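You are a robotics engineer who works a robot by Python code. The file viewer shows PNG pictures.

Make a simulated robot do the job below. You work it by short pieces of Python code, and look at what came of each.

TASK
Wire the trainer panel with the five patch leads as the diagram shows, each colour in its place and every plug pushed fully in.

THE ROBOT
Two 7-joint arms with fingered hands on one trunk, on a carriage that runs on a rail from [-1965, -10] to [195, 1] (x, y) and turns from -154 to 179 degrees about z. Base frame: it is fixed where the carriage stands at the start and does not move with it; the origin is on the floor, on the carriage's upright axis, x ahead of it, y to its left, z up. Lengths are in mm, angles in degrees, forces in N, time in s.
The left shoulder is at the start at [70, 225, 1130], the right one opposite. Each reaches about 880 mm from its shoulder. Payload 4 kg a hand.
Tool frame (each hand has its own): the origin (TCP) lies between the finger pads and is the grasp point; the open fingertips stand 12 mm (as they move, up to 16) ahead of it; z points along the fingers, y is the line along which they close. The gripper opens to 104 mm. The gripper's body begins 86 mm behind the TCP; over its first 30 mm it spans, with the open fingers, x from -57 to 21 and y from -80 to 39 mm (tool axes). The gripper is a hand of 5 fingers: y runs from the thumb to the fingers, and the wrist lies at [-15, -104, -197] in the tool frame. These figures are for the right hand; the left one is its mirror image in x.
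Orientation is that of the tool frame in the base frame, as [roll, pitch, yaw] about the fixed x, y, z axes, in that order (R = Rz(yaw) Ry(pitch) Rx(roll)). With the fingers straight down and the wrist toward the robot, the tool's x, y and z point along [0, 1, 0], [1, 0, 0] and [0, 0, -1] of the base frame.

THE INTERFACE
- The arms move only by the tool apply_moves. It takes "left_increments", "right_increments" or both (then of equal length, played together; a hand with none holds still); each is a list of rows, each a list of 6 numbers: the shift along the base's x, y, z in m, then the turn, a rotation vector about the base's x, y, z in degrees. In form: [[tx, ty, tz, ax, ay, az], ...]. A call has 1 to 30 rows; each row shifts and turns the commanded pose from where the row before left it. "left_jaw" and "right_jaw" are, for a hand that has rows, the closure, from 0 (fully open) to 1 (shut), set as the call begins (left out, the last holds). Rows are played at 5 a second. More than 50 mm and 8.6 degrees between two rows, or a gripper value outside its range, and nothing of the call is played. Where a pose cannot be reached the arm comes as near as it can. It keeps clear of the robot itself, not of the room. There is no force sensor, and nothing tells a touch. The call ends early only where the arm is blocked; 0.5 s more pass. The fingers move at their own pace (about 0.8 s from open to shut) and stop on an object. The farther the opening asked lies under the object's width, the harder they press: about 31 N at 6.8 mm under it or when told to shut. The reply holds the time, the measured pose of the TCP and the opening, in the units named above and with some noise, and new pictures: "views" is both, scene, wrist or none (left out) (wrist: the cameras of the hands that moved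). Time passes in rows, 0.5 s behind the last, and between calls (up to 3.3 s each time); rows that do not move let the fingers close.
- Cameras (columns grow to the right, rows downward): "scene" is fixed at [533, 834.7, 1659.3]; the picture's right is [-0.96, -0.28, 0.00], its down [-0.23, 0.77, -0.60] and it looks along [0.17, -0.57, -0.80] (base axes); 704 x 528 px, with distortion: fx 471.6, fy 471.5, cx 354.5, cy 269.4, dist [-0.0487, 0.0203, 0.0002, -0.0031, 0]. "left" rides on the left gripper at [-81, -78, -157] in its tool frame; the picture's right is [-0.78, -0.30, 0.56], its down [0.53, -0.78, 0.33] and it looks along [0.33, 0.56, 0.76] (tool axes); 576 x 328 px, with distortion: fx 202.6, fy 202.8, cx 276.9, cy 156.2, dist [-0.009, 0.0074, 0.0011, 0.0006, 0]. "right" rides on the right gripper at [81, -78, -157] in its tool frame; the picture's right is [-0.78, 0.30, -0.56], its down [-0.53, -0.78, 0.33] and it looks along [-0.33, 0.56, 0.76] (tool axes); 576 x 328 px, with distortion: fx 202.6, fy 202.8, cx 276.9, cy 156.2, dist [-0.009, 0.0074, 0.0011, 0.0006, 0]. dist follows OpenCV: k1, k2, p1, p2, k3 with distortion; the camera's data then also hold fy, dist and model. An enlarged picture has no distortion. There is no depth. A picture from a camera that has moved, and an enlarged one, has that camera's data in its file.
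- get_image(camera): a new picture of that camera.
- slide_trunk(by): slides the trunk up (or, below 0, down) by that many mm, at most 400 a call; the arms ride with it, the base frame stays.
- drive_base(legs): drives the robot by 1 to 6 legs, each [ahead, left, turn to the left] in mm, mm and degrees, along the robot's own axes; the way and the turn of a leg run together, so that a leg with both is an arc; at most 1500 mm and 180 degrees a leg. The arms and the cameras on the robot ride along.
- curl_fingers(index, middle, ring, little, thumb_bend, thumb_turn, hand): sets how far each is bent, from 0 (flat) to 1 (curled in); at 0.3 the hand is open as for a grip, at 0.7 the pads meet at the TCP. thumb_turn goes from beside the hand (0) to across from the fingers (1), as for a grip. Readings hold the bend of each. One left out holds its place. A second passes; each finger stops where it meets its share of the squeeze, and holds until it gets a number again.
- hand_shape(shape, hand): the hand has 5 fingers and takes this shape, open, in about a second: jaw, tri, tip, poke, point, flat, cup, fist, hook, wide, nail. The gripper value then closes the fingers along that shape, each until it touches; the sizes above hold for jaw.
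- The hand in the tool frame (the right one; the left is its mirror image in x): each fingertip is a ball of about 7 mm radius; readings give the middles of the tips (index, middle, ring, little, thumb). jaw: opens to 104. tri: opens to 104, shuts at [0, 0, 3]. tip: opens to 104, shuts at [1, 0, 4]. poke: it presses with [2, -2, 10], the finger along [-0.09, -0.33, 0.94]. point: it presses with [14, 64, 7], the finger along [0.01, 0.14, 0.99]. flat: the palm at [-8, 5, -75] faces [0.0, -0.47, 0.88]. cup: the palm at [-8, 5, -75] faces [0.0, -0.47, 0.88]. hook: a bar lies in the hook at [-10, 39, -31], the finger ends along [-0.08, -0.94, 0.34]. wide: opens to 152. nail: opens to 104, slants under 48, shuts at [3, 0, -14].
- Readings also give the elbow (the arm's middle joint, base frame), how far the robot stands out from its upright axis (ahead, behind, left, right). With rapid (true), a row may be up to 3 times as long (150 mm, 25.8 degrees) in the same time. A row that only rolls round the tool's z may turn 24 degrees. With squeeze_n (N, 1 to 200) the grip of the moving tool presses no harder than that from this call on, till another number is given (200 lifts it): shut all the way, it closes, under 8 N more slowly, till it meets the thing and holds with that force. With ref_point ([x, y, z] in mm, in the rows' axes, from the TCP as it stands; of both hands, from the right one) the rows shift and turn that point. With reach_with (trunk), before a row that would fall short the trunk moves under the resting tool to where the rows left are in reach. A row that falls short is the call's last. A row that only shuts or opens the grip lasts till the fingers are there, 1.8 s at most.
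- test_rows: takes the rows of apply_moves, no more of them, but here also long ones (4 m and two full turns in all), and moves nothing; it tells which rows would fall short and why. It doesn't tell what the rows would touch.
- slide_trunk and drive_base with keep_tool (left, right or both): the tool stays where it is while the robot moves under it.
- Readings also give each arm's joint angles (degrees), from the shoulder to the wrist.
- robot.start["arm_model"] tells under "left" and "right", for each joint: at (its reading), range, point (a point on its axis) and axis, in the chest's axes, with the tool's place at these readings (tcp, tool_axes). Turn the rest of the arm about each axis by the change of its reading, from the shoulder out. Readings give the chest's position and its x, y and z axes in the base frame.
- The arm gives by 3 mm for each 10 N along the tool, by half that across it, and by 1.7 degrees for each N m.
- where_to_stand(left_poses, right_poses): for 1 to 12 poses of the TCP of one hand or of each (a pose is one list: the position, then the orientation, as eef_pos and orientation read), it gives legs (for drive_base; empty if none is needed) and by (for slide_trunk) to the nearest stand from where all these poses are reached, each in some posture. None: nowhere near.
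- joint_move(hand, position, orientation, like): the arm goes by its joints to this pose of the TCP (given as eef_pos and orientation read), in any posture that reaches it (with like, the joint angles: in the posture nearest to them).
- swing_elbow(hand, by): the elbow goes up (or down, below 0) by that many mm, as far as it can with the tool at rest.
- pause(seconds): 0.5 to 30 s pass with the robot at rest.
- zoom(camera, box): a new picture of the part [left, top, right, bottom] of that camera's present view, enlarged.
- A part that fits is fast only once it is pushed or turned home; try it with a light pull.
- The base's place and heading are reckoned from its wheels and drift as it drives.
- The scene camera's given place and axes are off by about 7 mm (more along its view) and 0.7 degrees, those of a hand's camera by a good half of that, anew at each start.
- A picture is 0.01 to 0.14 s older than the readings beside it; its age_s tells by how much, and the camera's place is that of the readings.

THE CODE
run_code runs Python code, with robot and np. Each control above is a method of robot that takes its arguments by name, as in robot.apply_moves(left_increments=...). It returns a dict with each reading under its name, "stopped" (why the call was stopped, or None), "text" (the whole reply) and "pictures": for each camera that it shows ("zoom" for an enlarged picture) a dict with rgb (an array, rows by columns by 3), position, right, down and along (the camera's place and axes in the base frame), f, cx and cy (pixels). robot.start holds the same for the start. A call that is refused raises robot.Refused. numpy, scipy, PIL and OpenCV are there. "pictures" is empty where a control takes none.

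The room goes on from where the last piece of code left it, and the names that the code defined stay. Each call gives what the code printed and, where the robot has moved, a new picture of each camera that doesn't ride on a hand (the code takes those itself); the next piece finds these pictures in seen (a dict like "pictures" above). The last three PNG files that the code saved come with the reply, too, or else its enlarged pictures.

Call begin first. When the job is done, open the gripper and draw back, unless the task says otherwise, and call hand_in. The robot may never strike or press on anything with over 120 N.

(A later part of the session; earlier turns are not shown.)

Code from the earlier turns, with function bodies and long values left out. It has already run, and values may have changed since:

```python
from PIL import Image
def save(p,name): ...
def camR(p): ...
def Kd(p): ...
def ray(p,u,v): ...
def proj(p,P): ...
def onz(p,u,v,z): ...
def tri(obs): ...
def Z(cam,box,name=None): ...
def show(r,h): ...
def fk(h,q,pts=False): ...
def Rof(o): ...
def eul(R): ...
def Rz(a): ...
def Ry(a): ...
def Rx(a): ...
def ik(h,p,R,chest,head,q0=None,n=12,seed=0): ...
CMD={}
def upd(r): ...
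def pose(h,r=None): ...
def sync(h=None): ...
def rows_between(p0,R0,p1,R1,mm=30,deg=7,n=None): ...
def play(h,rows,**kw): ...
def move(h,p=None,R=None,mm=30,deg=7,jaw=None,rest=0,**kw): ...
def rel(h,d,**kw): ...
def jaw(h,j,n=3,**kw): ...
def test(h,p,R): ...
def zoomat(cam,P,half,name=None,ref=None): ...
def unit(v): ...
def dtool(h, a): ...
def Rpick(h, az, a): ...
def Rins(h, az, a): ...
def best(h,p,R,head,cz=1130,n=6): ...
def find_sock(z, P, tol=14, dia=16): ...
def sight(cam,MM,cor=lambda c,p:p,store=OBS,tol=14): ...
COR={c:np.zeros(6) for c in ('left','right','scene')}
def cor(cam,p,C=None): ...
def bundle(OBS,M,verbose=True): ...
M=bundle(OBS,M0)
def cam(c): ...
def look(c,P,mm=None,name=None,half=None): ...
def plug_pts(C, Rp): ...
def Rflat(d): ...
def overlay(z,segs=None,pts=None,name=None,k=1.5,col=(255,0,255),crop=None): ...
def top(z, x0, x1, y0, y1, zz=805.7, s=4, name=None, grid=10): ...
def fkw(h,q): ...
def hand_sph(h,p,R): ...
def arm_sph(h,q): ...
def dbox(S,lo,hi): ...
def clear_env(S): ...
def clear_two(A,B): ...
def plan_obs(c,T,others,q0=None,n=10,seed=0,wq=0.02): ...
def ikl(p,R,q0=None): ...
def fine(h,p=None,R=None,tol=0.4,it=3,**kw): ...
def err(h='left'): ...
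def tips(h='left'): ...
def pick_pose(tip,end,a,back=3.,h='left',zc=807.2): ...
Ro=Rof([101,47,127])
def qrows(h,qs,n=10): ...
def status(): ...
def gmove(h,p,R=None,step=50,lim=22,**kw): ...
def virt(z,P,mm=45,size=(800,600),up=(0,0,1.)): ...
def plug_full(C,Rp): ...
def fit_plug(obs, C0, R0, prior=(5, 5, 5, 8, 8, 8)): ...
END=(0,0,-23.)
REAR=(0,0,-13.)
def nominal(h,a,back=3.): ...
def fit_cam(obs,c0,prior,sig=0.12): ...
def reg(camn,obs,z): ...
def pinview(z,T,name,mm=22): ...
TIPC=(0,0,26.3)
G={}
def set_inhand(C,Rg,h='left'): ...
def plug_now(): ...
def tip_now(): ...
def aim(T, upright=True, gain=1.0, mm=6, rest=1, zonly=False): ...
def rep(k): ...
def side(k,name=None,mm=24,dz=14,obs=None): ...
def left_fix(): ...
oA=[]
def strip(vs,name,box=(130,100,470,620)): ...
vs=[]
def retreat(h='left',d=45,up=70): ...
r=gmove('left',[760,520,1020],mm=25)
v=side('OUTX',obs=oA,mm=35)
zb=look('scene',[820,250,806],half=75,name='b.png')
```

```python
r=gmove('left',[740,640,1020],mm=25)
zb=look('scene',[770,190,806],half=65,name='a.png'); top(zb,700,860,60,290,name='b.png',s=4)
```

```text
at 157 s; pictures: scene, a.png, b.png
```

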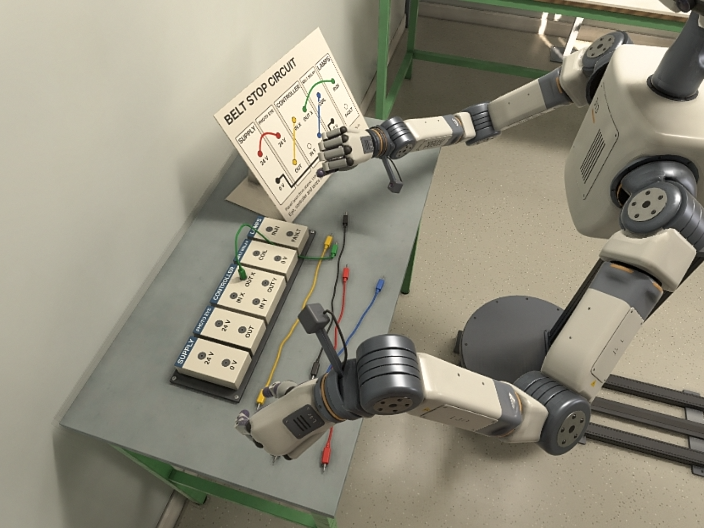

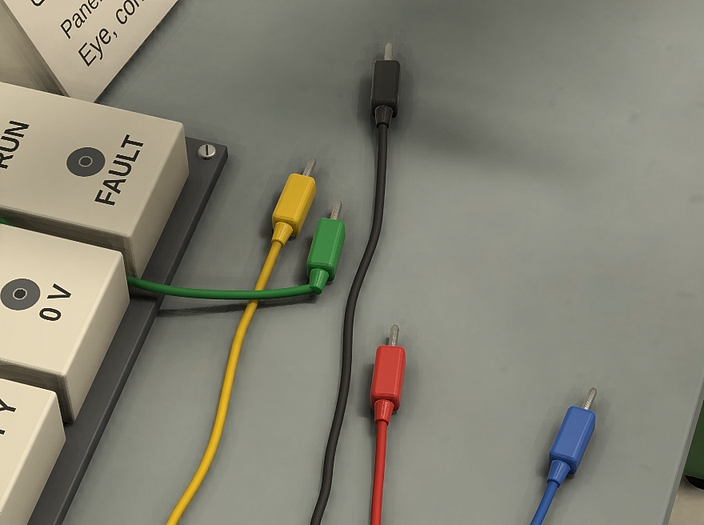

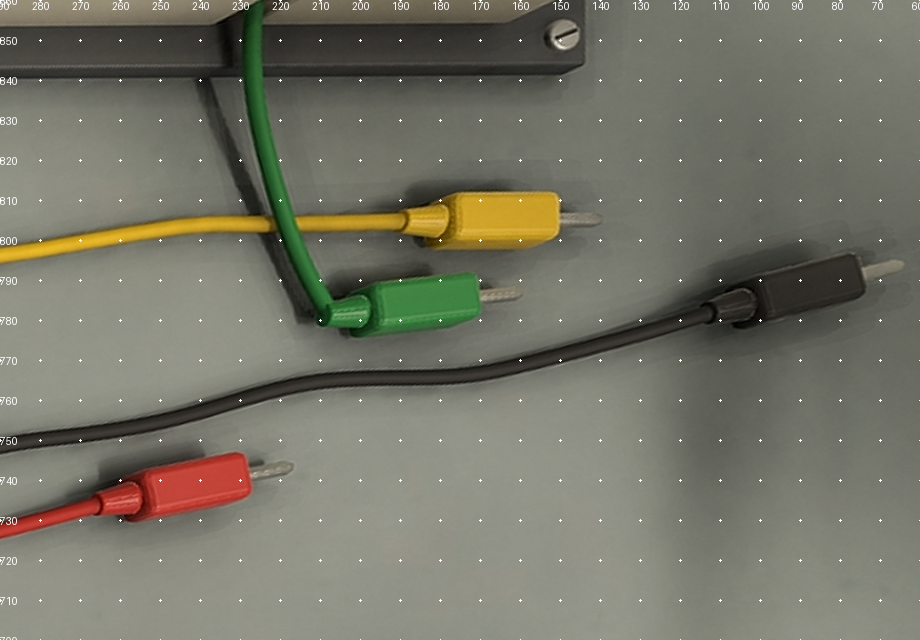

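```python
def hover_pick(tip,end,a,back=3.,opening=0.79,via=100,hz=22):
    pp,Rp=pick_pose(np.array(tip),np.array(end),a,back); G['pp']=pp; G['a']=a
    d=unit(np.r_[np.array(tip[:2])-np.array(end[:2]),0]); G['lie']=(np.r_[(np.array(tip[:2])+np.array(end[:2]))/2,805.8]-d*2.5,Rflat(d))
    jaw('left',opening,n=1)
    gmove('left',pp+[0,0,via],Rp,mm=25,step=70); move('left',pp+[0,0,hz+10],mm=15,rest=1)
    e=err()[0]; G['off']=-e*[1,1,0]; r=move('left',pp+G['off']+[0,0,hz],mm=6,rest=1)
    print('meas-target',pose('left')[0]-pp,err()[1],r['left_joint angles'],r['left_width'],status())
    z=look('left',pp+[0,0,hz/3],mm=55); overlay(z,plug_pts(*G['lie']),tips(),'a.png'); look('scene',pp,name='b.png')
def descend(zs=(10,4,1.5,0),stop=1.8):
    pp=G['pp']; e0=None
    for dz in zs:
        if e0 is not None and dz>1: G['off']=G['off']-0.7*(pose('left')[0]-pp)*[1,1,0]
        r=move('left',pp+G['off']+[0,0,dz],mm=4,rest=1); e=err()[0]; t=tips()
        print(dz,'meas-target',pose('left')[0]-pp,'err',e,'tips z',t[:,2])
        if e0 is None: e0=e[2]
        if e[2]-min(e0,0.5)>stop: print('contact'); break
def close(sq=22):
    r=jaw('left',1.0,n=5,squeeze_n=6); w=r['left_width']; r=jaw('left',1.0,n=4,squeeze_n=sq); print('width',w,r['left_width'],np.array(r['left_fingertips'])[[0,4]].ravel())
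zb=look('scene',[735,640,806]); top(zb,700,780,590,690,name='c.png',s=6)
hover_pick((737.25,662.5),(731.5,613),40)
```

```text
meas-target [ 0.14  0.97 23.4 ] [-0.42 -0.15 -0.4 ] [28.3, 57.3, -29.8, 89.6, 12.9, -54.7, -1.5] 20.2 {'L': np.float64(46.0), 'R': np.float64(54.0), 'LR': np.float64(311.0)}
at 165 s; pictures: scene, c.png, a.png, b.png
```

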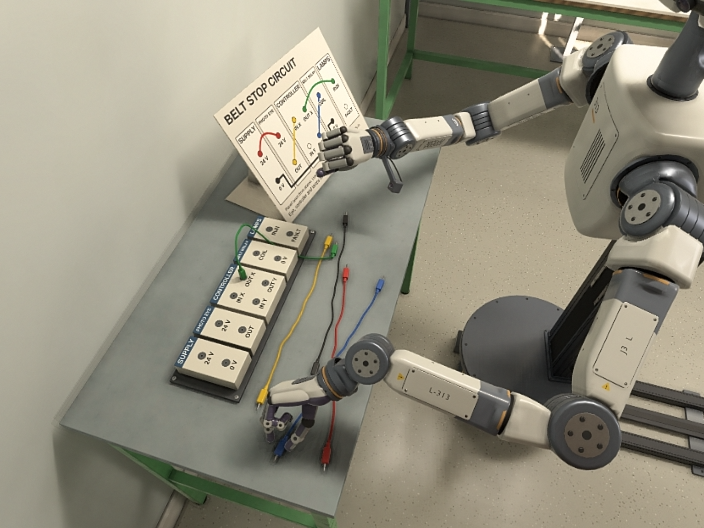

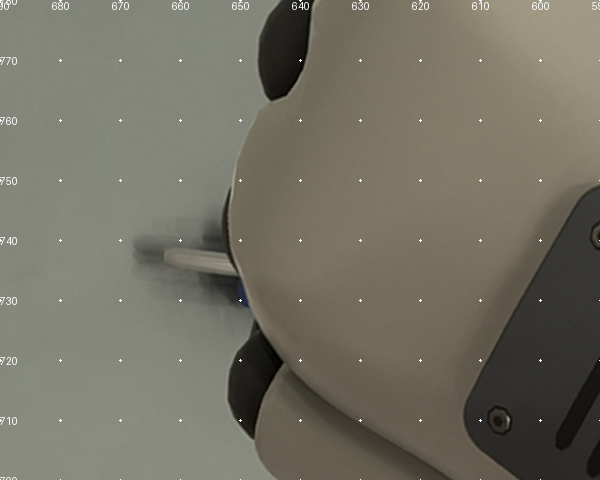

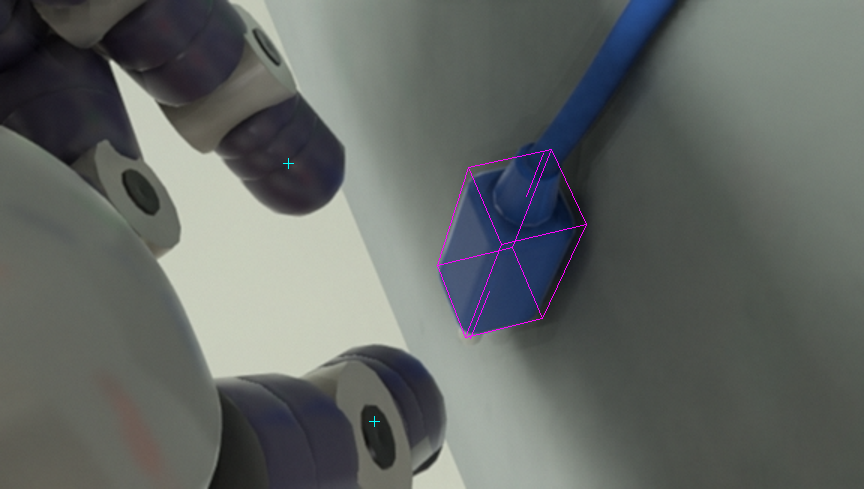

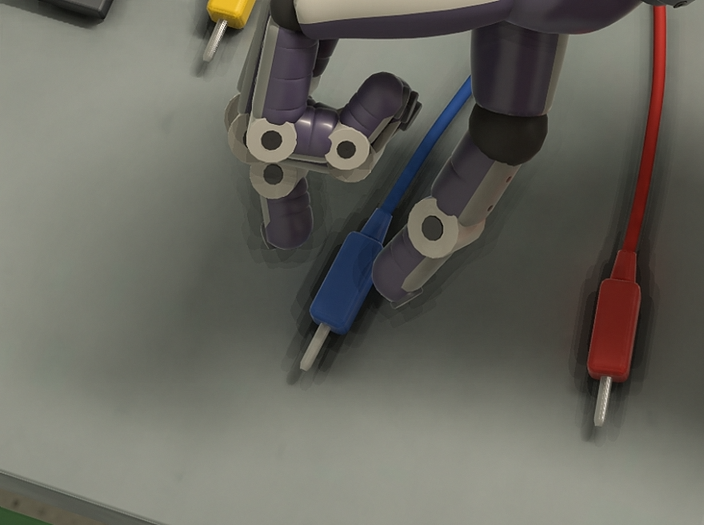

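```python
descend(); close(); look('left',G['pp'],name='a.png')
r=rel('left',[0,0,20],mm=5); r=rel('left',[5,-5,70],mm=12,rest=2); show(r,'left')
P=pose('left')[0]; z1=look('scene',P,name='b.png'); z2=look('left',P,name='c.png')
```

```text
10 meas-target [ 0.24  0.57 11.6 ] err [ 0.69 -0.96  1.6 ] tips z [819.2 819.6]
4 meas-target [ 0.04 -0.13  4.5 ] err [ 0.66 -1.27  0.5 ] tips z [812.1 812.5]
  off target left [ 0.89 -1.86  2.6 ] 0.6 | clock: 167.1
1.5 meas-target [ 0.24 -0.63  4.1 ] err [ 0.89 -1.86  2.6 ] tips z [811.7 812.1]
contact
width 8.4 7.2 [ -1.7   9.1   3.8   0.3 -11.5   2.3]
  off target left [-0.31 -2.86  2.6 ] 0.6 | clock: 172.8
None t 172.8 left pos [737.8, 623.2, 904.0] ori [179.7, -49.6, 83.2] w 7.1 tip bend [0.68, 1.0, 1.0, 1.0, 0.66, 1.0]
   tips [[-1.7, 9.1, 3.8], [9.8, -2.5, -59.1], [25.8, -4.4, -66.7], [37.5, -5.7, -71.3], [-0.6, -11.1, 1.6]] q [35.1, 60.0, -29.6, 94.1, 19.6, -62.3, -6.2]
at 173 s; pictures: scene, a.png, b.png, c.png
```

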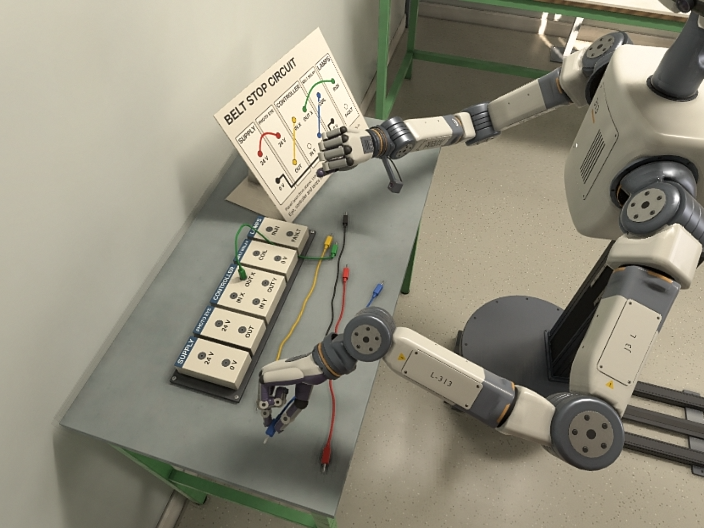

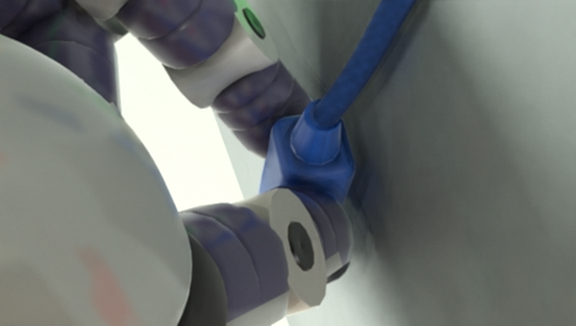

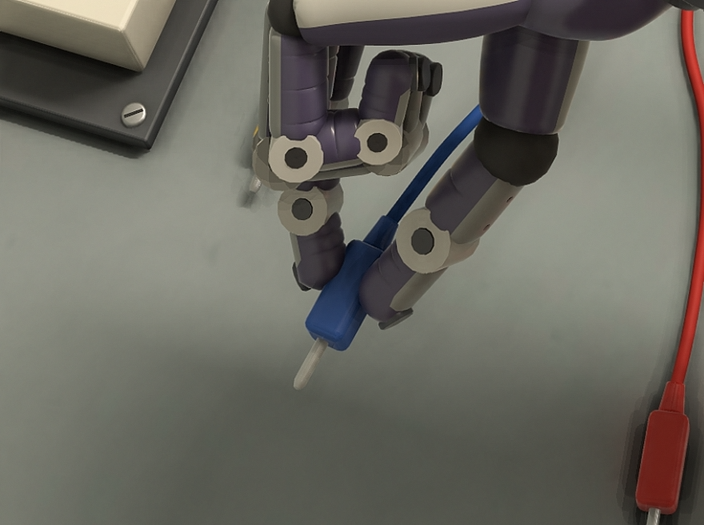

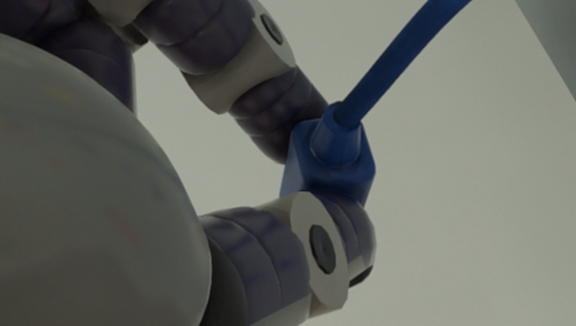

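```python
pp=G['pp']
r=move('left',pp+G['off']+[0,0,25],mm=12); r=move('left',pp+G['off']+[0,0,4],mm=5,rest=2); print(pose('left')[0]-pp)
r=jaw('left',0.79,n=3); r=rel('left',[0,0,20],mm=8,rest=1)
zb=look('scene',[735,640,806]); top(zb,700,780,590,690,name='c.png',s=6)
z=look('left',pp+[0,0,8],mm=55); overlay(z,plug_pts(*G['lie']),tips(),'a.png')
```

```text
[ 0.44 -0.23  6.  ]
at 179 s; pictures: scene, c.png, a.png
```

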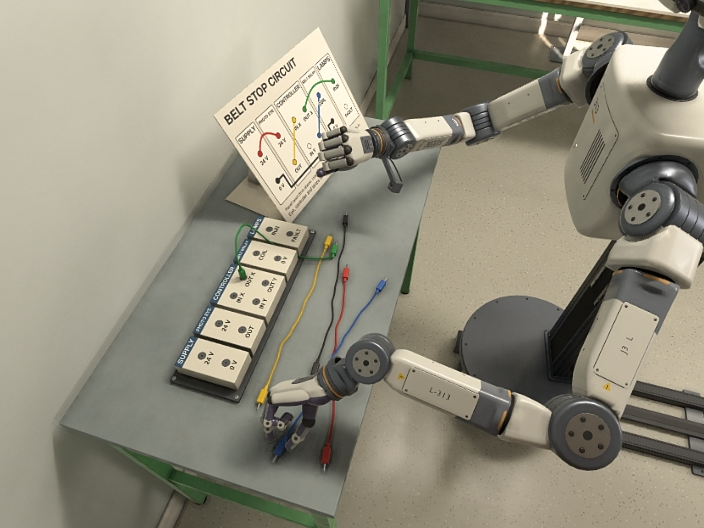

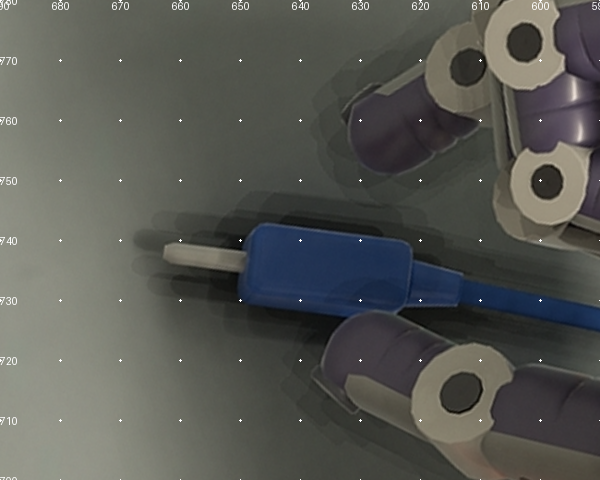

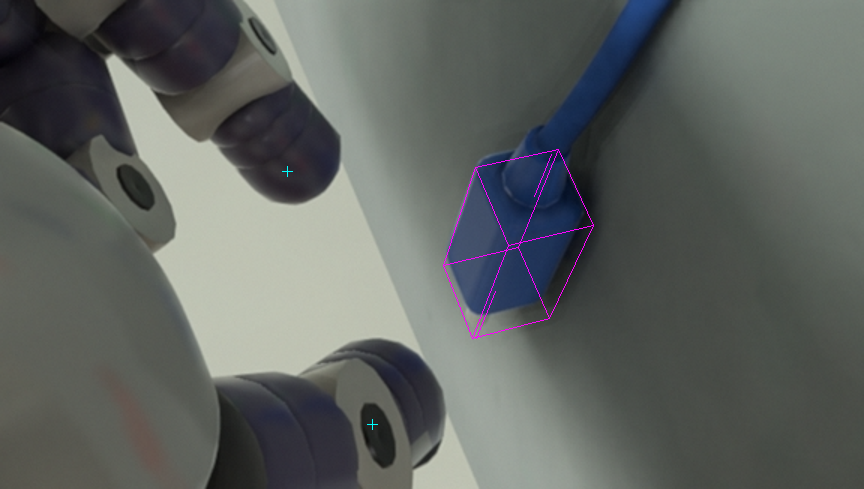

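```python
def descend(zs=(10,4,1,-1,-2.5,-4),goal=0.9,stop=4.2):
    pp=G['pp']
    for i,dz in enumerate(zs):
        if i and dz>2: G['off']=G['off']-0.7*(pose('left')[0]-pp)*[1,1,0]
        r=move('left',pp+G['off']+[0,0,dz],mm=4,rest=1); e=err()[0]; t=tips(); m=pose('left')[0]-pp
        print(dz,'meas-target',m,'err',e,'tips z',t[:,2])
        if m[2]<goal or e[2]>stop: break
    if e[2]>2.2: rel('left',[0,0,e[2]-2.0],rest=1); print('eased',pose('left')[0]-pp,tips()[:,2])
G['pp']=G['pp']+[0.5,0,0]
descend(); look('left',G['pp'],name='a.png'); close(); look('left',G['pp'],name='b.png')
```

```text
10 meas-target [-0.16 -0.53 11.2 ] err [ 0.49 -1.76  1.2 ] tips z [818.61 819.07]
4 meas-target [-0.36  0.07  5.5 ] err [ 0.18 -1.53  1.5 ] tips z [812.91 813.37]
1 meas-target [-1.06  0.67  3.  ] err [-0.52 -0.93  2.  ] tips z [810.41 810.87]
-1 meas-target [0.54 0.77 0.6 ] err [ 1.08 -0.83  1.6 ] tips z [808.01 808.47]
width 5.6 6.1 [ -0.9   9.    3.5   0.5 -11.4   2.4]
at 184 s; pictures: scene, a.png, b.png
```

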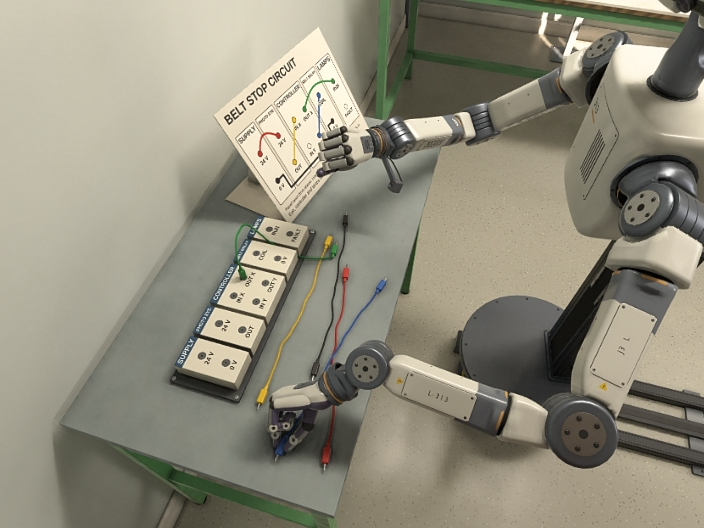

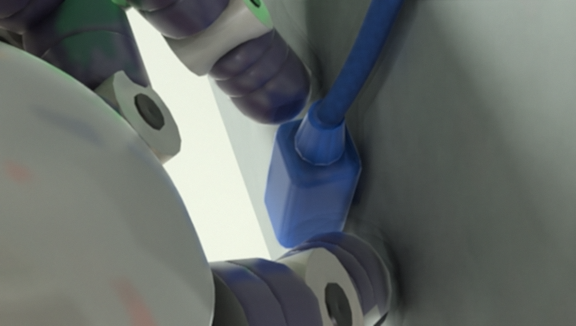

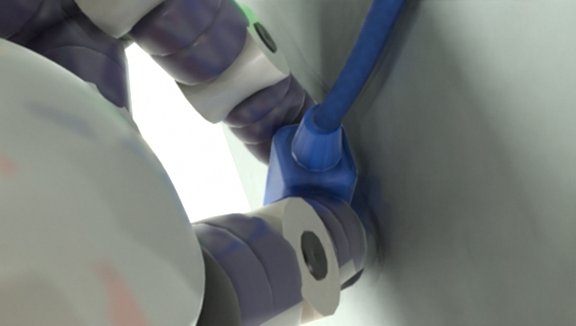

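```python
r=rel('left',[0,0,20],mm=5); r=rel('left',[5,-5,80],mm=12,rest=1)
Ri=Rins('left',-25,40)
r=gmove('left',[820,500,960],Ri,mm=12,deg=5,step=80); show(r,'left')
P=pose('left')[0]; z3=look('right',P-[0,0,10]); save(virt(z3,P-[0,0,8],35,size=(600,700)),'a.png'); z2=look('left',P,name='b.png')
```

```text
off target left [ 1.4 -3.  -0.7] 0.7 | clock: 193.6
None t 193.6 left pos [821.4, 497.0, 959.3] ori [179.9, 40.2, 155.6] w 6.6 tip bend [0.67, 1.0, 1.0, 1.0, 0.65, 1.0]
   tips [[-0.9, 9.0, 3.5], [7.8, -2.0, -58.8], [24.9, -3.2, -65.6], [36.6, -5.5, -70.2], [0.2, -13.5, 2.4]] q [37.6, 28.7, 0.4, 93.4, 14.8, -80.2, 68.8]
at 194 s; pictures: scene, a.png, b.png
```

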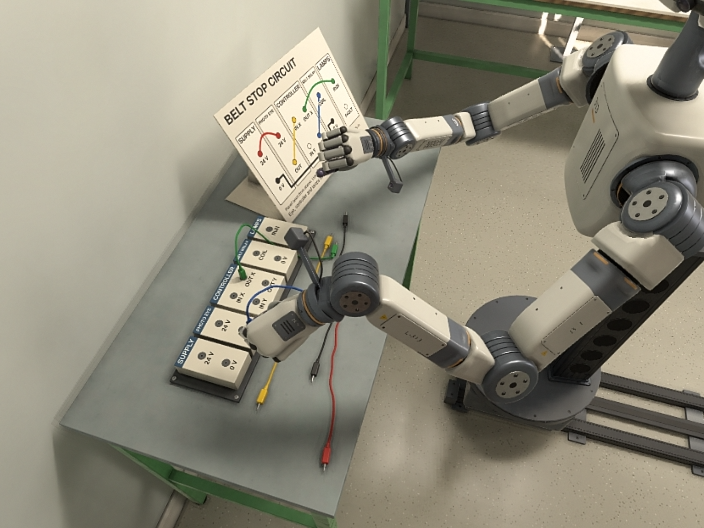

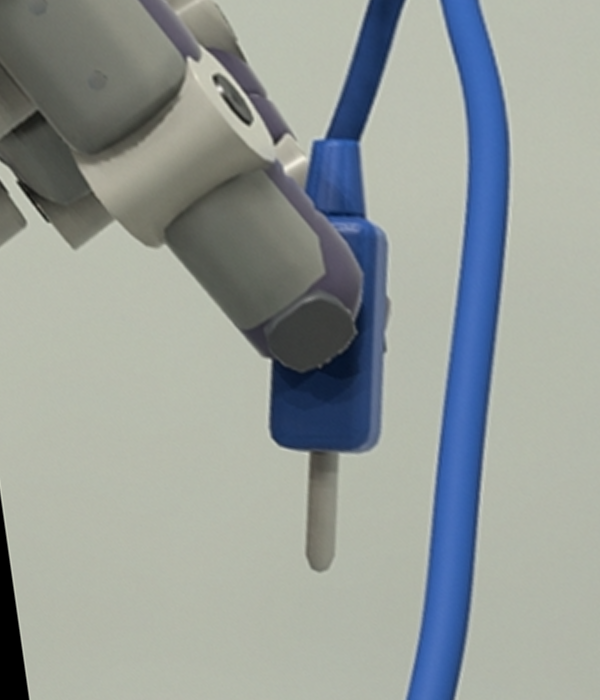

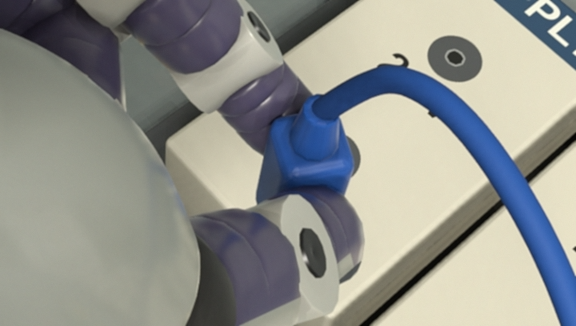

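```python
def toL(z,L):
    q=dict(z); RL=camR(L); q['position']=RL.T@(np.array(z['position'])-L['position']); q['right'],q['down'],q['along']=(RL.T@camR(z)).T; return q
def regview(camn,P,tol=6):
    o=[]; sight(camn,M,cor,o,tol=tol); z=zoomat(camn,P,48,ref=cam(camn)); return reg(camn,o,z),o
def meas_views(k,poses,names='ab'):
    G['mv']=[]
    for (p,R),n in zip(poses,names):
        if p is not None: gmove('right',p,R,mm=25); upd(robot.pause(seconds=0.5))
        C,Rg=plug_now(); T=C+Rg[:,2]*5
        zr,o=regview('right',T); G['oR']=o; L,_=regview('left',pose('left')[0]); v=virt(zr,T,30,size=(600,700)); save(v,n+'.png'); G['mv'].append(toL(v,L))
    G['L']=L; u,vv=proj(L,C); x0=int(np.clip(u-110,0,576-220)); y0=int(np.clip(vv-120,0,328-220)); 
    Lv=dict(L); Lv['f']=L['f']*3; Lv['cx']=(L['cx']-x0+0.5)*3-0.5; Lv['cy']=(L['cy']-y0+0.5)*3-0.5
    Lv['rgb']=np.array(Image.fromarray(L['rgb']).crop((x0,y0,x0+220,y0+220)).resize((660,660),Image.BICUBIC)); G['Lv']=Lv; save(Lv,'c.png')
def meas_fit(k,picks,lpicks):
    L=G['L']; RL=camR(L); C0,R0=plug_now(); obs=[]
    for v,pk in zip(G['mv'],picks): obs+=[(v,*q) for q in pk]
    obs+=[(toL(G['Lv'],L),*q) for q in lpicks]
    G['Cc'],G['Rc']=fit_plug(obs,RL.T@(C0-L['position']),RL.T@R0)
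    C,Rg=L['position']+RL@G['Cc'],RL@G['Rc']; set_inhand(C,Rg); rep(k)
    ims=[overlay(v,plug_full(G['Cc'],G['Rc']),k=1) for v in G['mv']]+[overlay(G['Lv'],plug_full(C,Rg),k=1)]
    W=Image.new('RGB',(sum(i.width for i in ims[:-1])*2//3+ims[-1].width,700)); x=0
    for i in ims[:-1]: W.paste(i.crop((100,0,500,700)),(x,0)); x+=400
    W.paste(ims[-1],(x,0)); W.save('a.png')
def refix(k):
    L,_=regview('left',pose('left')[0],5); RL=camR(L); set_inhand(L['position']+RL@G['Cc'],RL@G['Rc']); rep(k); return L
set_inhand(*nominal('left',40))
t=tip_now(); T=M['OUTY']+[0,0,22]
r=gmove('left',CMD['left'][0]+np.r_[(T-t)[:2],-20],mm=12); aim(T,upright=False,mm=10); rep('OUTY'); print(status())
VA=([835,165,1025],Ro); VB=([780,150,1130],Ry(18)@Ro)
meas_views('OUTY',[(None,None),VB])
```

```text
off target left [ 1.32 -3.07  1.  ] 0.5 | clock: 199.8
tip [ 0.58  1.15 21.68] tilt [0.5  0.36] cmd err [ 1.69 -2.09  0.66] w 6.5
{'L': np.float64(104.0), 'R': np.float64(54.0), 'LR': np.float64(77.0)}
right 1 reg [ 1.17  0.3   1.3   0.01  0.11 -0.04] 0.0
left 4 reg [-0.24  0.41 -0.56 -0.04  0.06  0.09] 0.03
right 4 reg [ 0.61 -0.05  0.77  0.29  0.1  -0.14] 0.03
left 4 reg [-0.12  0.44 -0.53 -0.03  0.05  0.09] 0.03
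at 204 s; pictures: scene, a.png, b.png, c.png
```

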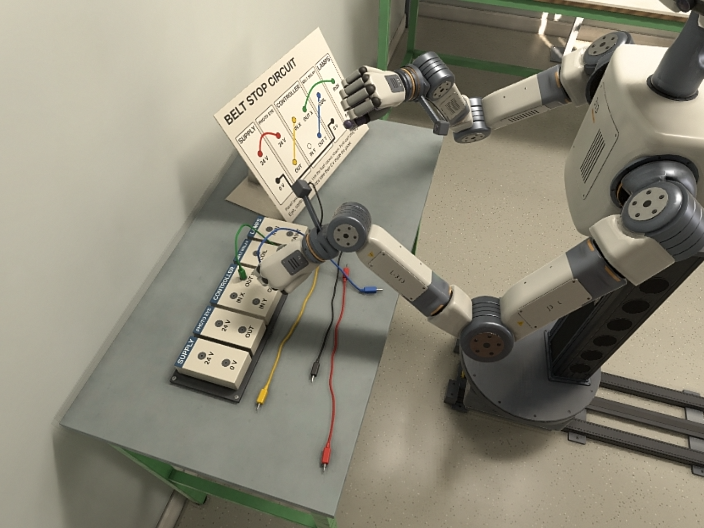

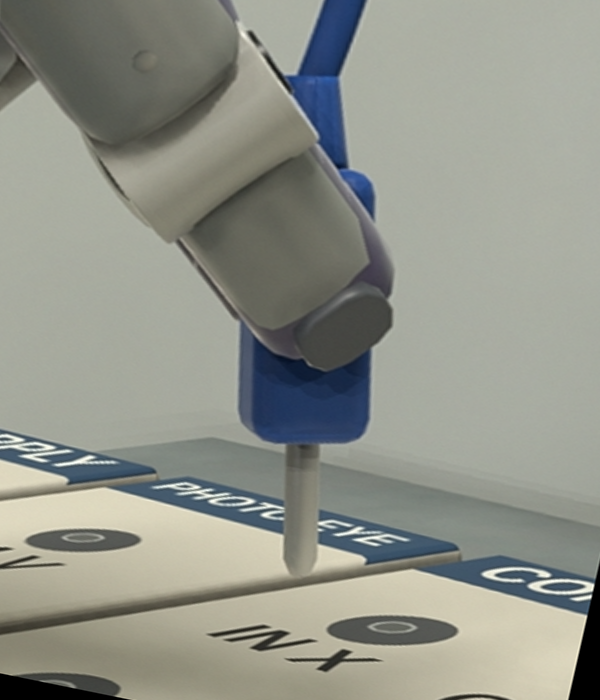

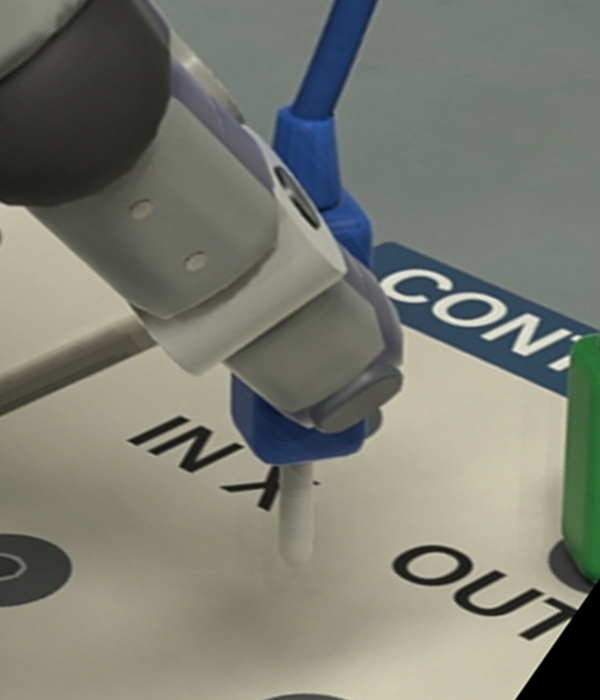

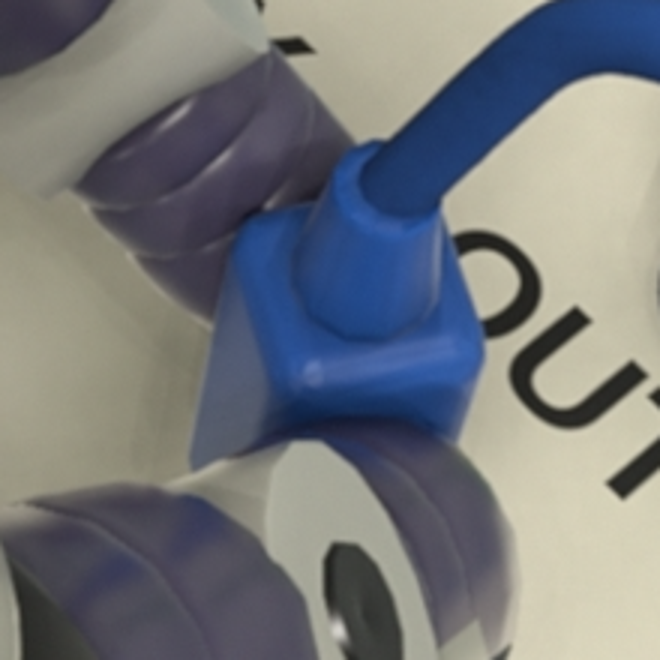

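```python
print([o[3] for o in G['oR']])
meas_fit('OUTY',[[(300,559,TIPC),(315,77,END)],[(295,552,TIPC),(306,113,END)]],[(386,186,END),(367,277,REAR)])
COR['right']=COR['right']+np.array([0.2,0.3,-0.5,0.3,0.05,-0.15])
```

```text
['P24', 'INY', 'OUTY', 'R0V']
res [0.93 0.89 0.62 0.51 0.52 0.21]
tip [-0.91  0.22 21.29] tilt [-0.48  1.26] cmd err [ 1.49 -2.09  0.96] w 6.5
at 204 s; pictures: a.png
```

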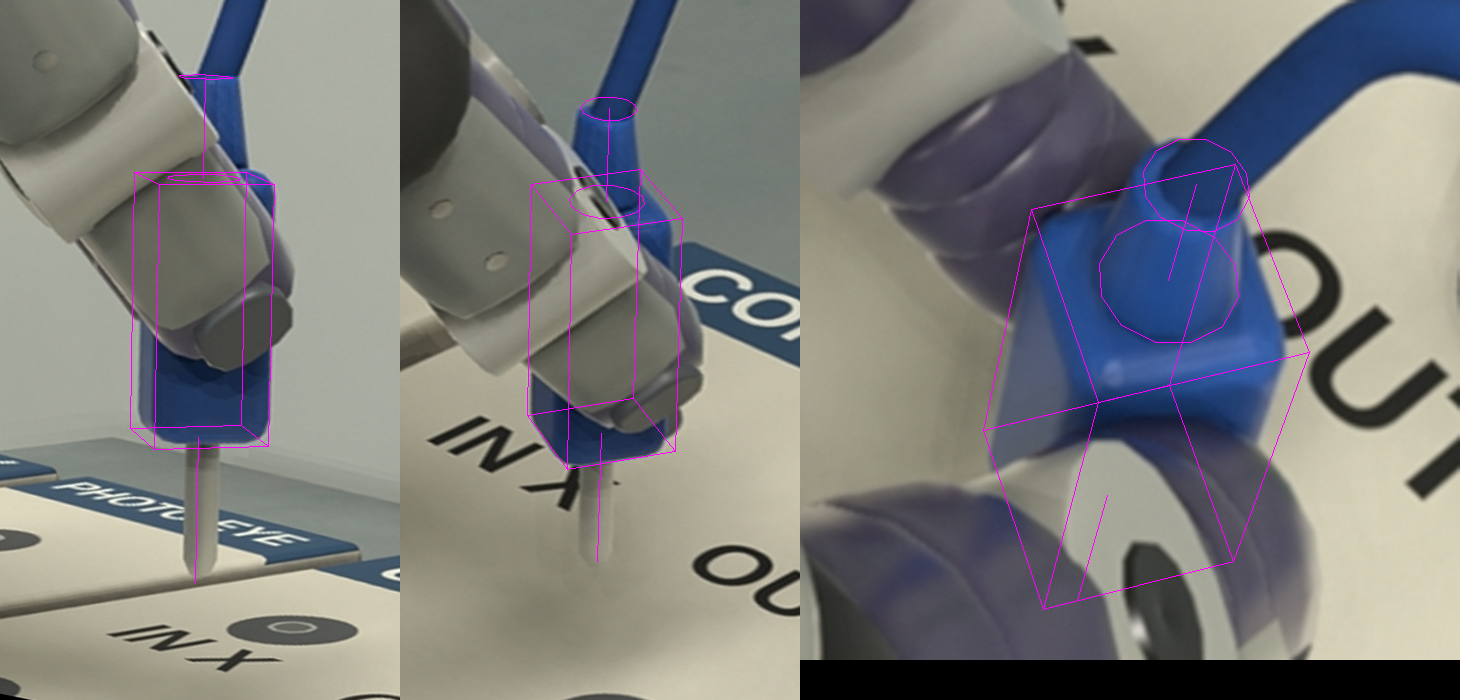

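```python
mvB=G['mv'][1]
meas_views('OUTY',[VA]); print([o[3] for o in G['oR']]); G['mv'].append(mvB)
```

```text
off target right [ 2.87 -1.    0.6 ] 0.4 | clock: 205.2
  off target right [ 2.6 -1.3  1.3] 0.3 | clock: 206.8
right 9 reg [ 0.16  0.39  0.36 -0.04 -0.03  0.03] 0.05
left 3 reg [-0.29  0.35 -0.36 -0.06  0.08  0.09] 0.01
['S24', 'S0', 'P24', 'INX', 'INY', 'OUTY', 'COIL', 'RUN', 'FAULT']
at 207 s; pictures: scene, a.png, c.png
```

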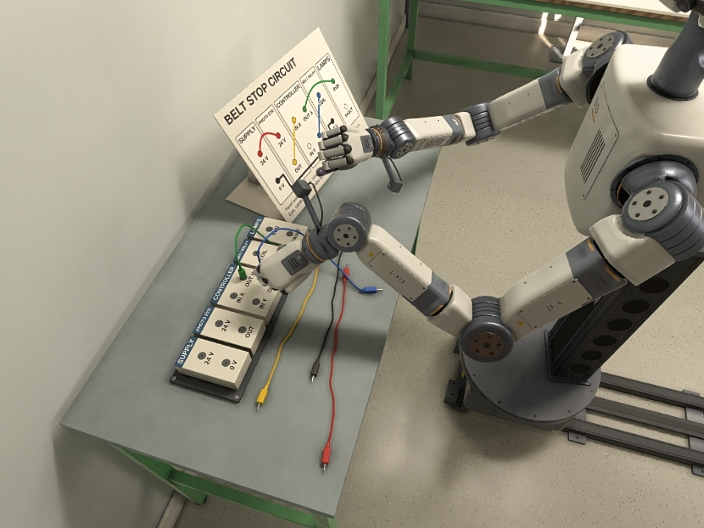

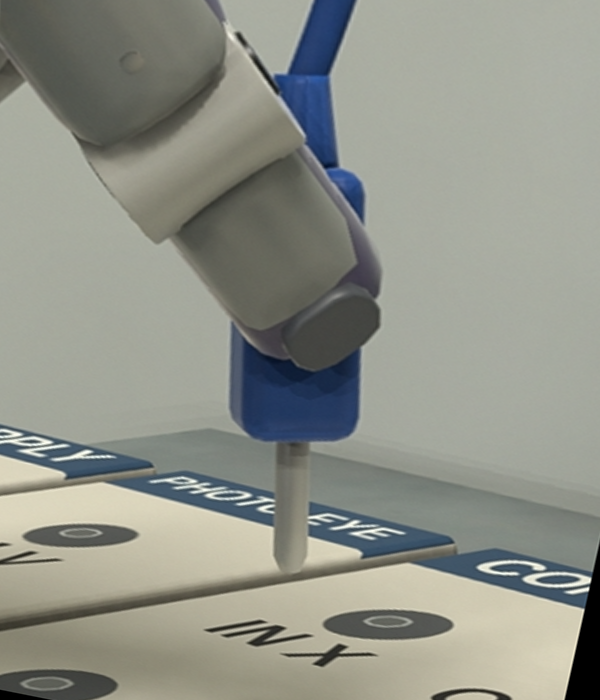

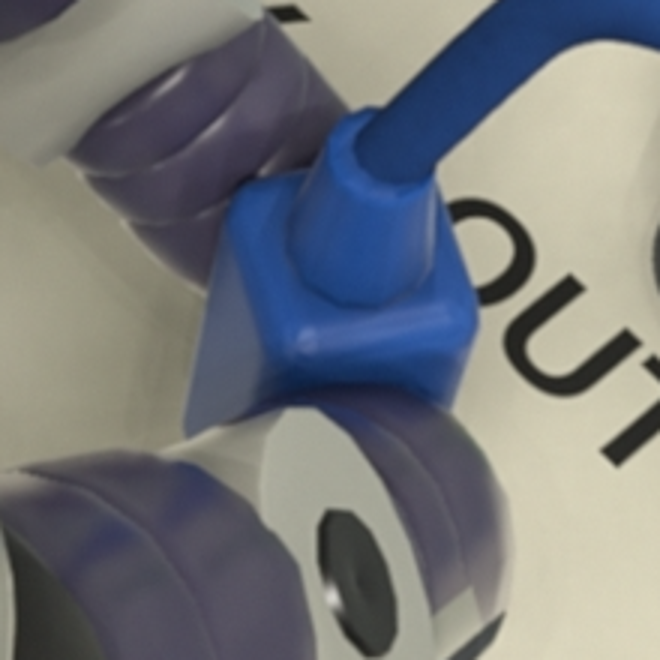

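```python
meas_fit('OUTY',[[(290,556,TIPC),(303,76,END)],[(295,552,TIPC),(306,113,END)]],[(380,153,END),(361,244,REAR)])
import io,contextlib
def quiet(f,*a,**k):
    with contextlib.redirect_stdout(io.StringIO()): return f(*a,**k)
def sv(k,**kw): return quiet(side,k,obs=G['oR'],**kw)
def approach(k,hs=(12,6,2)):
    for i,h in enumerate(hs):
        quiet(aim,M[k]+[0,0,h],upright=(i==0)); quiet(refix,k); rep(k)
    v=sv(k); overlay(v,None,[tip_now(),M[k]],'b.png',k=1)
approach('OUTY')
```

```text
res [0.59 0.22 0.3  0.2  0.22 0.32]
tip [-1.18  0.62 20.97] tilt [-0.71  1.26] cmd err [ 1.49 -2.09  1.06] w 6.5
tip [-0.7   0.39 12.78] tilt [-0.29  0.12] cmd err [ 0.04 -1.23  2.45] w 6.5
tip [ 0.61 -0.05  5.07] tilt [-0.29  0.12] cmd err [ 1.63 -2.04  1.13] w 6.5
tip [-0.38 -0.4   2.12] tilt [-0.31  0.14] cmd err [-0.66 -2.28  0.6 ] w 6.5
at 210 s; pictures: scene, a.png, b.png
```

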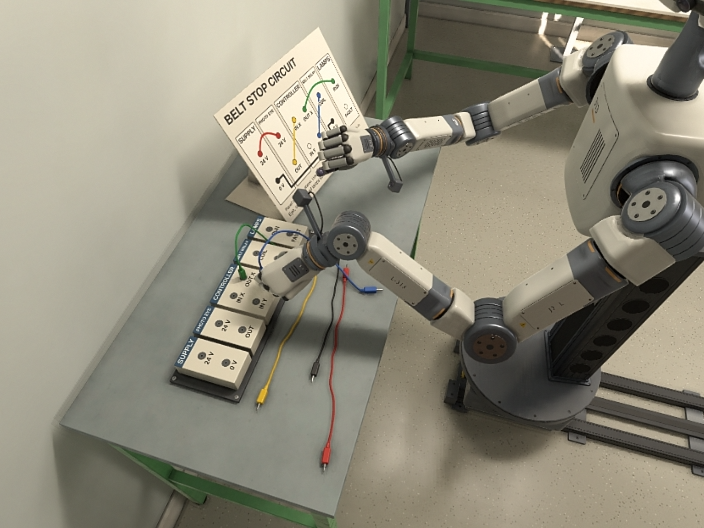

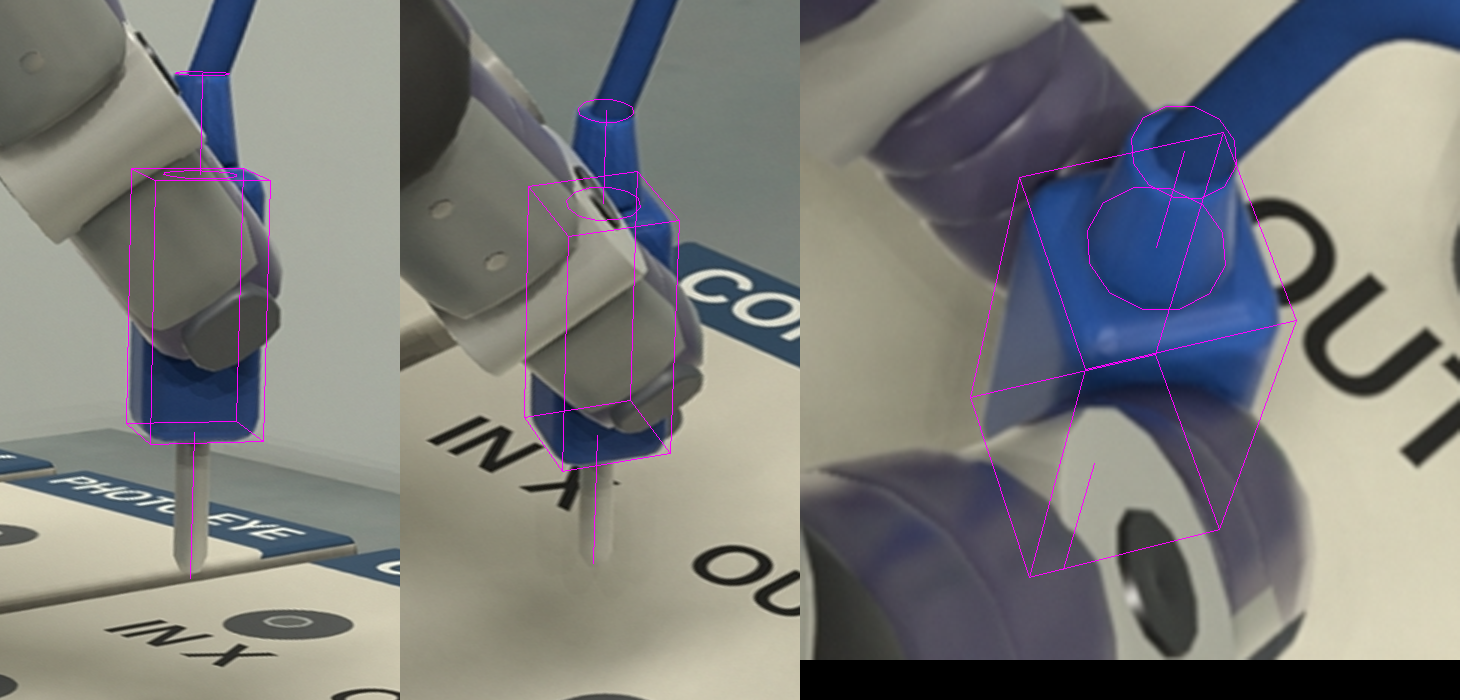

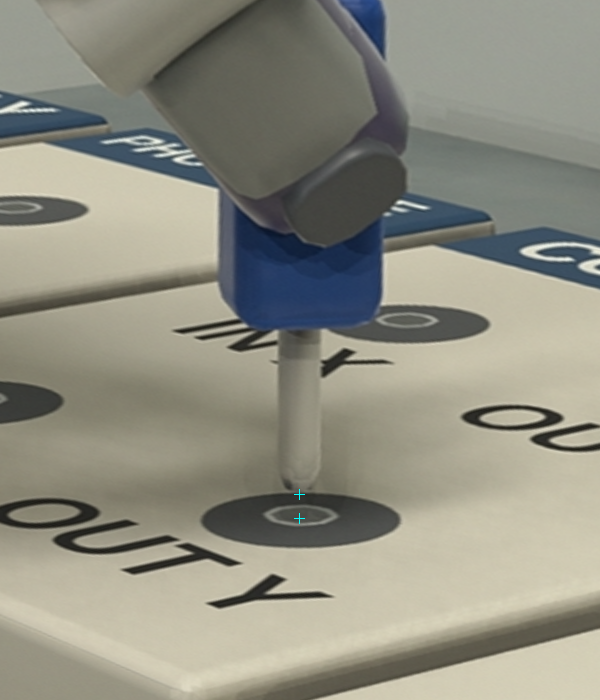

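```python
def down(k,steps,name='a.png',lat=None):
    vs=[]
    for i,s in enumerate(steps):
        d=np.array([0,0,-s*1.])
        if lat is not None and i==0: d[:2]=lat
        r=quiet(rel,'left',d,mm=1.5,rest=1); rep(k); vs.append(sv(k))
        if r['stopped']: print(r['stopped']); break
    strip(vs[-4:],name)
down('OUTY',[2.5,2.5,3],lat=(0.3,0.3))
```

```text
tip [ 1.41 -0.91 -0.18] tilt [-0.31  0.14] cmd err [ 0.84 -3.08  0.8 ] w 6.4
tip [ 1.16 -0.23 -2.47] tilt [-0.22  0.1 ] cmd err [ 0.54 -2.38  1.  ] w 5.5
tip [ 0.66 -0.73 -3.57] tilt [-0.22  0.1 ] cmd err [ 0.04 -2.88  2.9 ] w 6.0
at 213 s; pictures: scene, a.png
```

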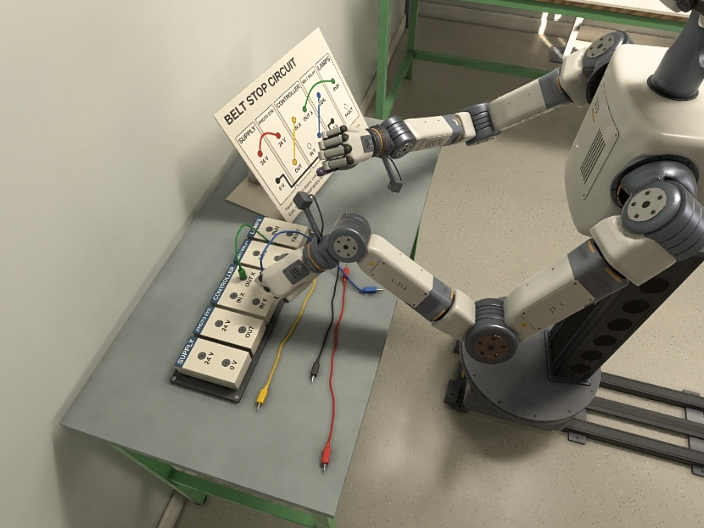

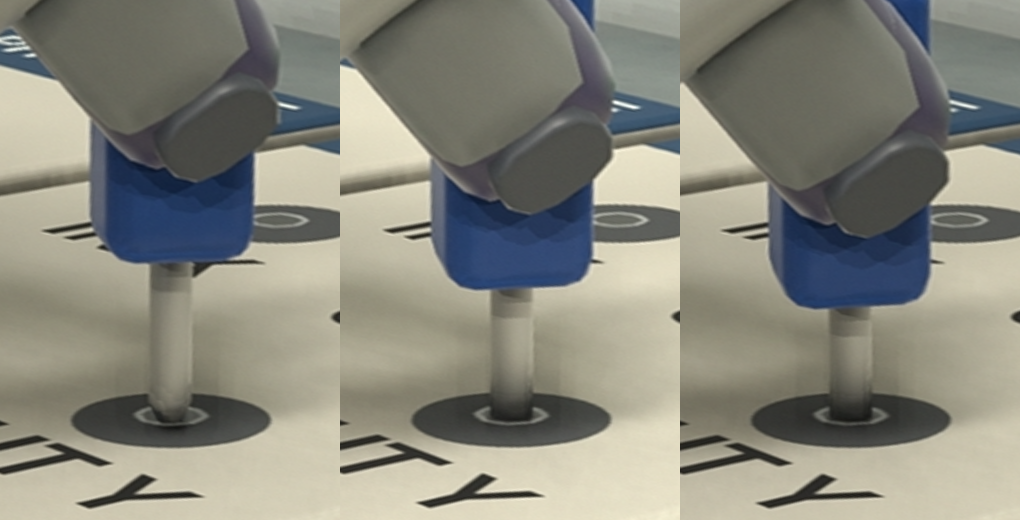

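```python
def push(k,lim=14.5,step=2.5,name='a.png',home=-14.3):
    vs=[]; last=(tip_now()-M[k])[2]
    for i in range(16):
        r=quiet(rel,'left',[0,0,-step],mm=1.25,rest=1); rep(k); vs.append(sv(k)); d=(tip_now()-M[k])[2]; e=err()[0]
        if r['stopped'] or e[2]>lim or np.linalg.norm((tip_now()-M[k])[:2])>4: print('limit',r['stopped']); break
        if last<home and last-d<0.7 and e[2]>7: print('bottomed'); break
        last=d
    print(np.array(r['left_fingertips'])[[0,4]].ravel()); strip(vs[-4:],name)
r=jaw('left',1.0,n=2,squeeze_n=25)
push('OUTY')
```

```text
tip [ 1.24  0.39 -6.26] tilt [-0.1   0.13] cmd err [ 0.54 -1.78  2.7 ] w 5.7
tip [ 1.29  0.52 -7.67] tilt [-0.19  0.17] cmd err [ 0.64 -1.68  3.8 ] w 5.1
tip [ 1.34  0.19 -8.96] tilt [-0.1   0.13] cmd err [ 0.64 -1.98  5.  ] w 5.1
tip [  2.34   0.67 -10.45] tilt [0.08 0.29] cmd err [ 1.54 -1.58  6.  ] w 5.1
tip [  2.68   0.42 -11.44] tilt [0.14 0.18] cmd err [ 1.84 -1.78  7.5 ] w 5.1
tip [  0.56   1.08 -12.2 ] tilt [0.45 0.13] cmd err [-0.46 -1.08  9.2 ] w 5.1
tip [  2.06   0.04 -16.12] tilt [0.27 0.21] cmd err [ 1.14 -2.18  7.8 ] w 5.1
tip [  1.8    0.01 -16.41] tilt [0.36 0.17] cmd err [ 0.84 -2.18 10.  ] w 5.1
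bottomed
[ -1.1   9.2   4.   -0.8 -11.1   2.4]
at 220 s; pictures: scene, a.png
```

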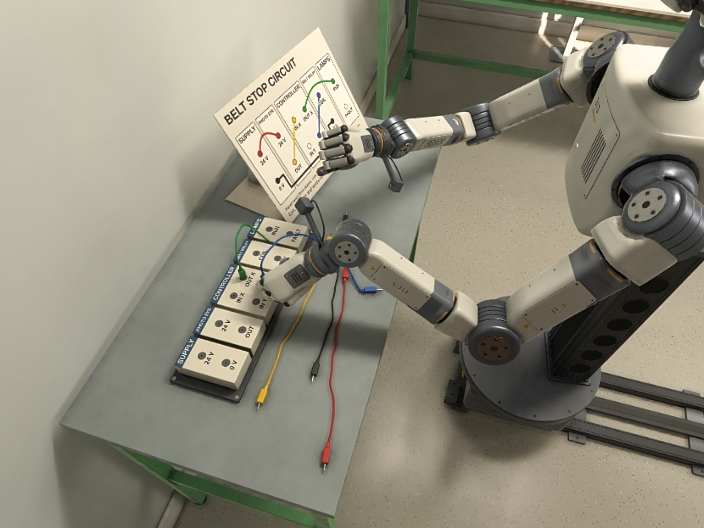

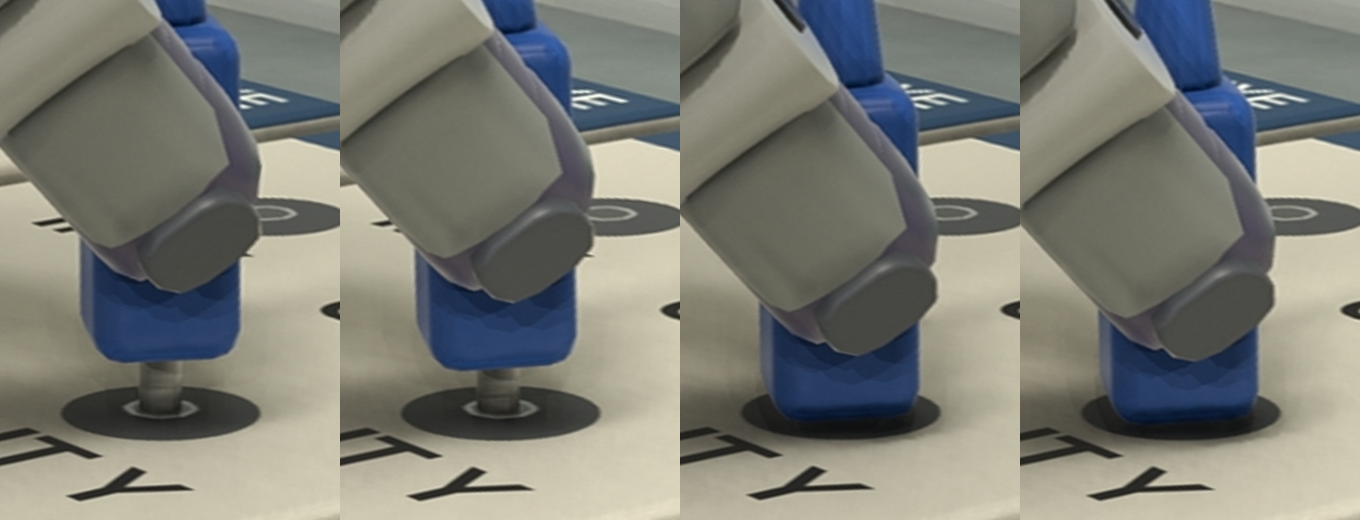

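```python
def release(k,op=0.74):
    e=err()[0][2]; vs=[]
    quiet(rel,'left',[0,0,e-0.5],mm=3,rest=1); rep(k); vs.append(sv(k))
    quiet(rel,'left',[0,0,3],mm=1.5,rest=1); rep(k); vs.append(sv(k))
    quiet(rel,'left',[0,0,-1.5],rest=1); jaw('left',op,n=3)
    zt=CMD['left'][1][:,2]; quiet(rel,'left',-zt*40,mm=10); vs.append(sv(k)); strip(vs,'a.png')
release('OUTY'); save(cam('left'),'b.png'); save(cam('right'),'c.png')
```

```text
tip [  0.53  -0.17 -14.08] tilt [-0.28  0.21] cmd err [-0.06 -2.38  2.9 ] w 5.0
tip [  3.21   0.19 -13.58] tilt [-0.31  0.14] cmd err [ 2.64 -1.98  0.4 ] w 5.4
at 227 s; pictures: scene, a.png, b.png, c.png
```

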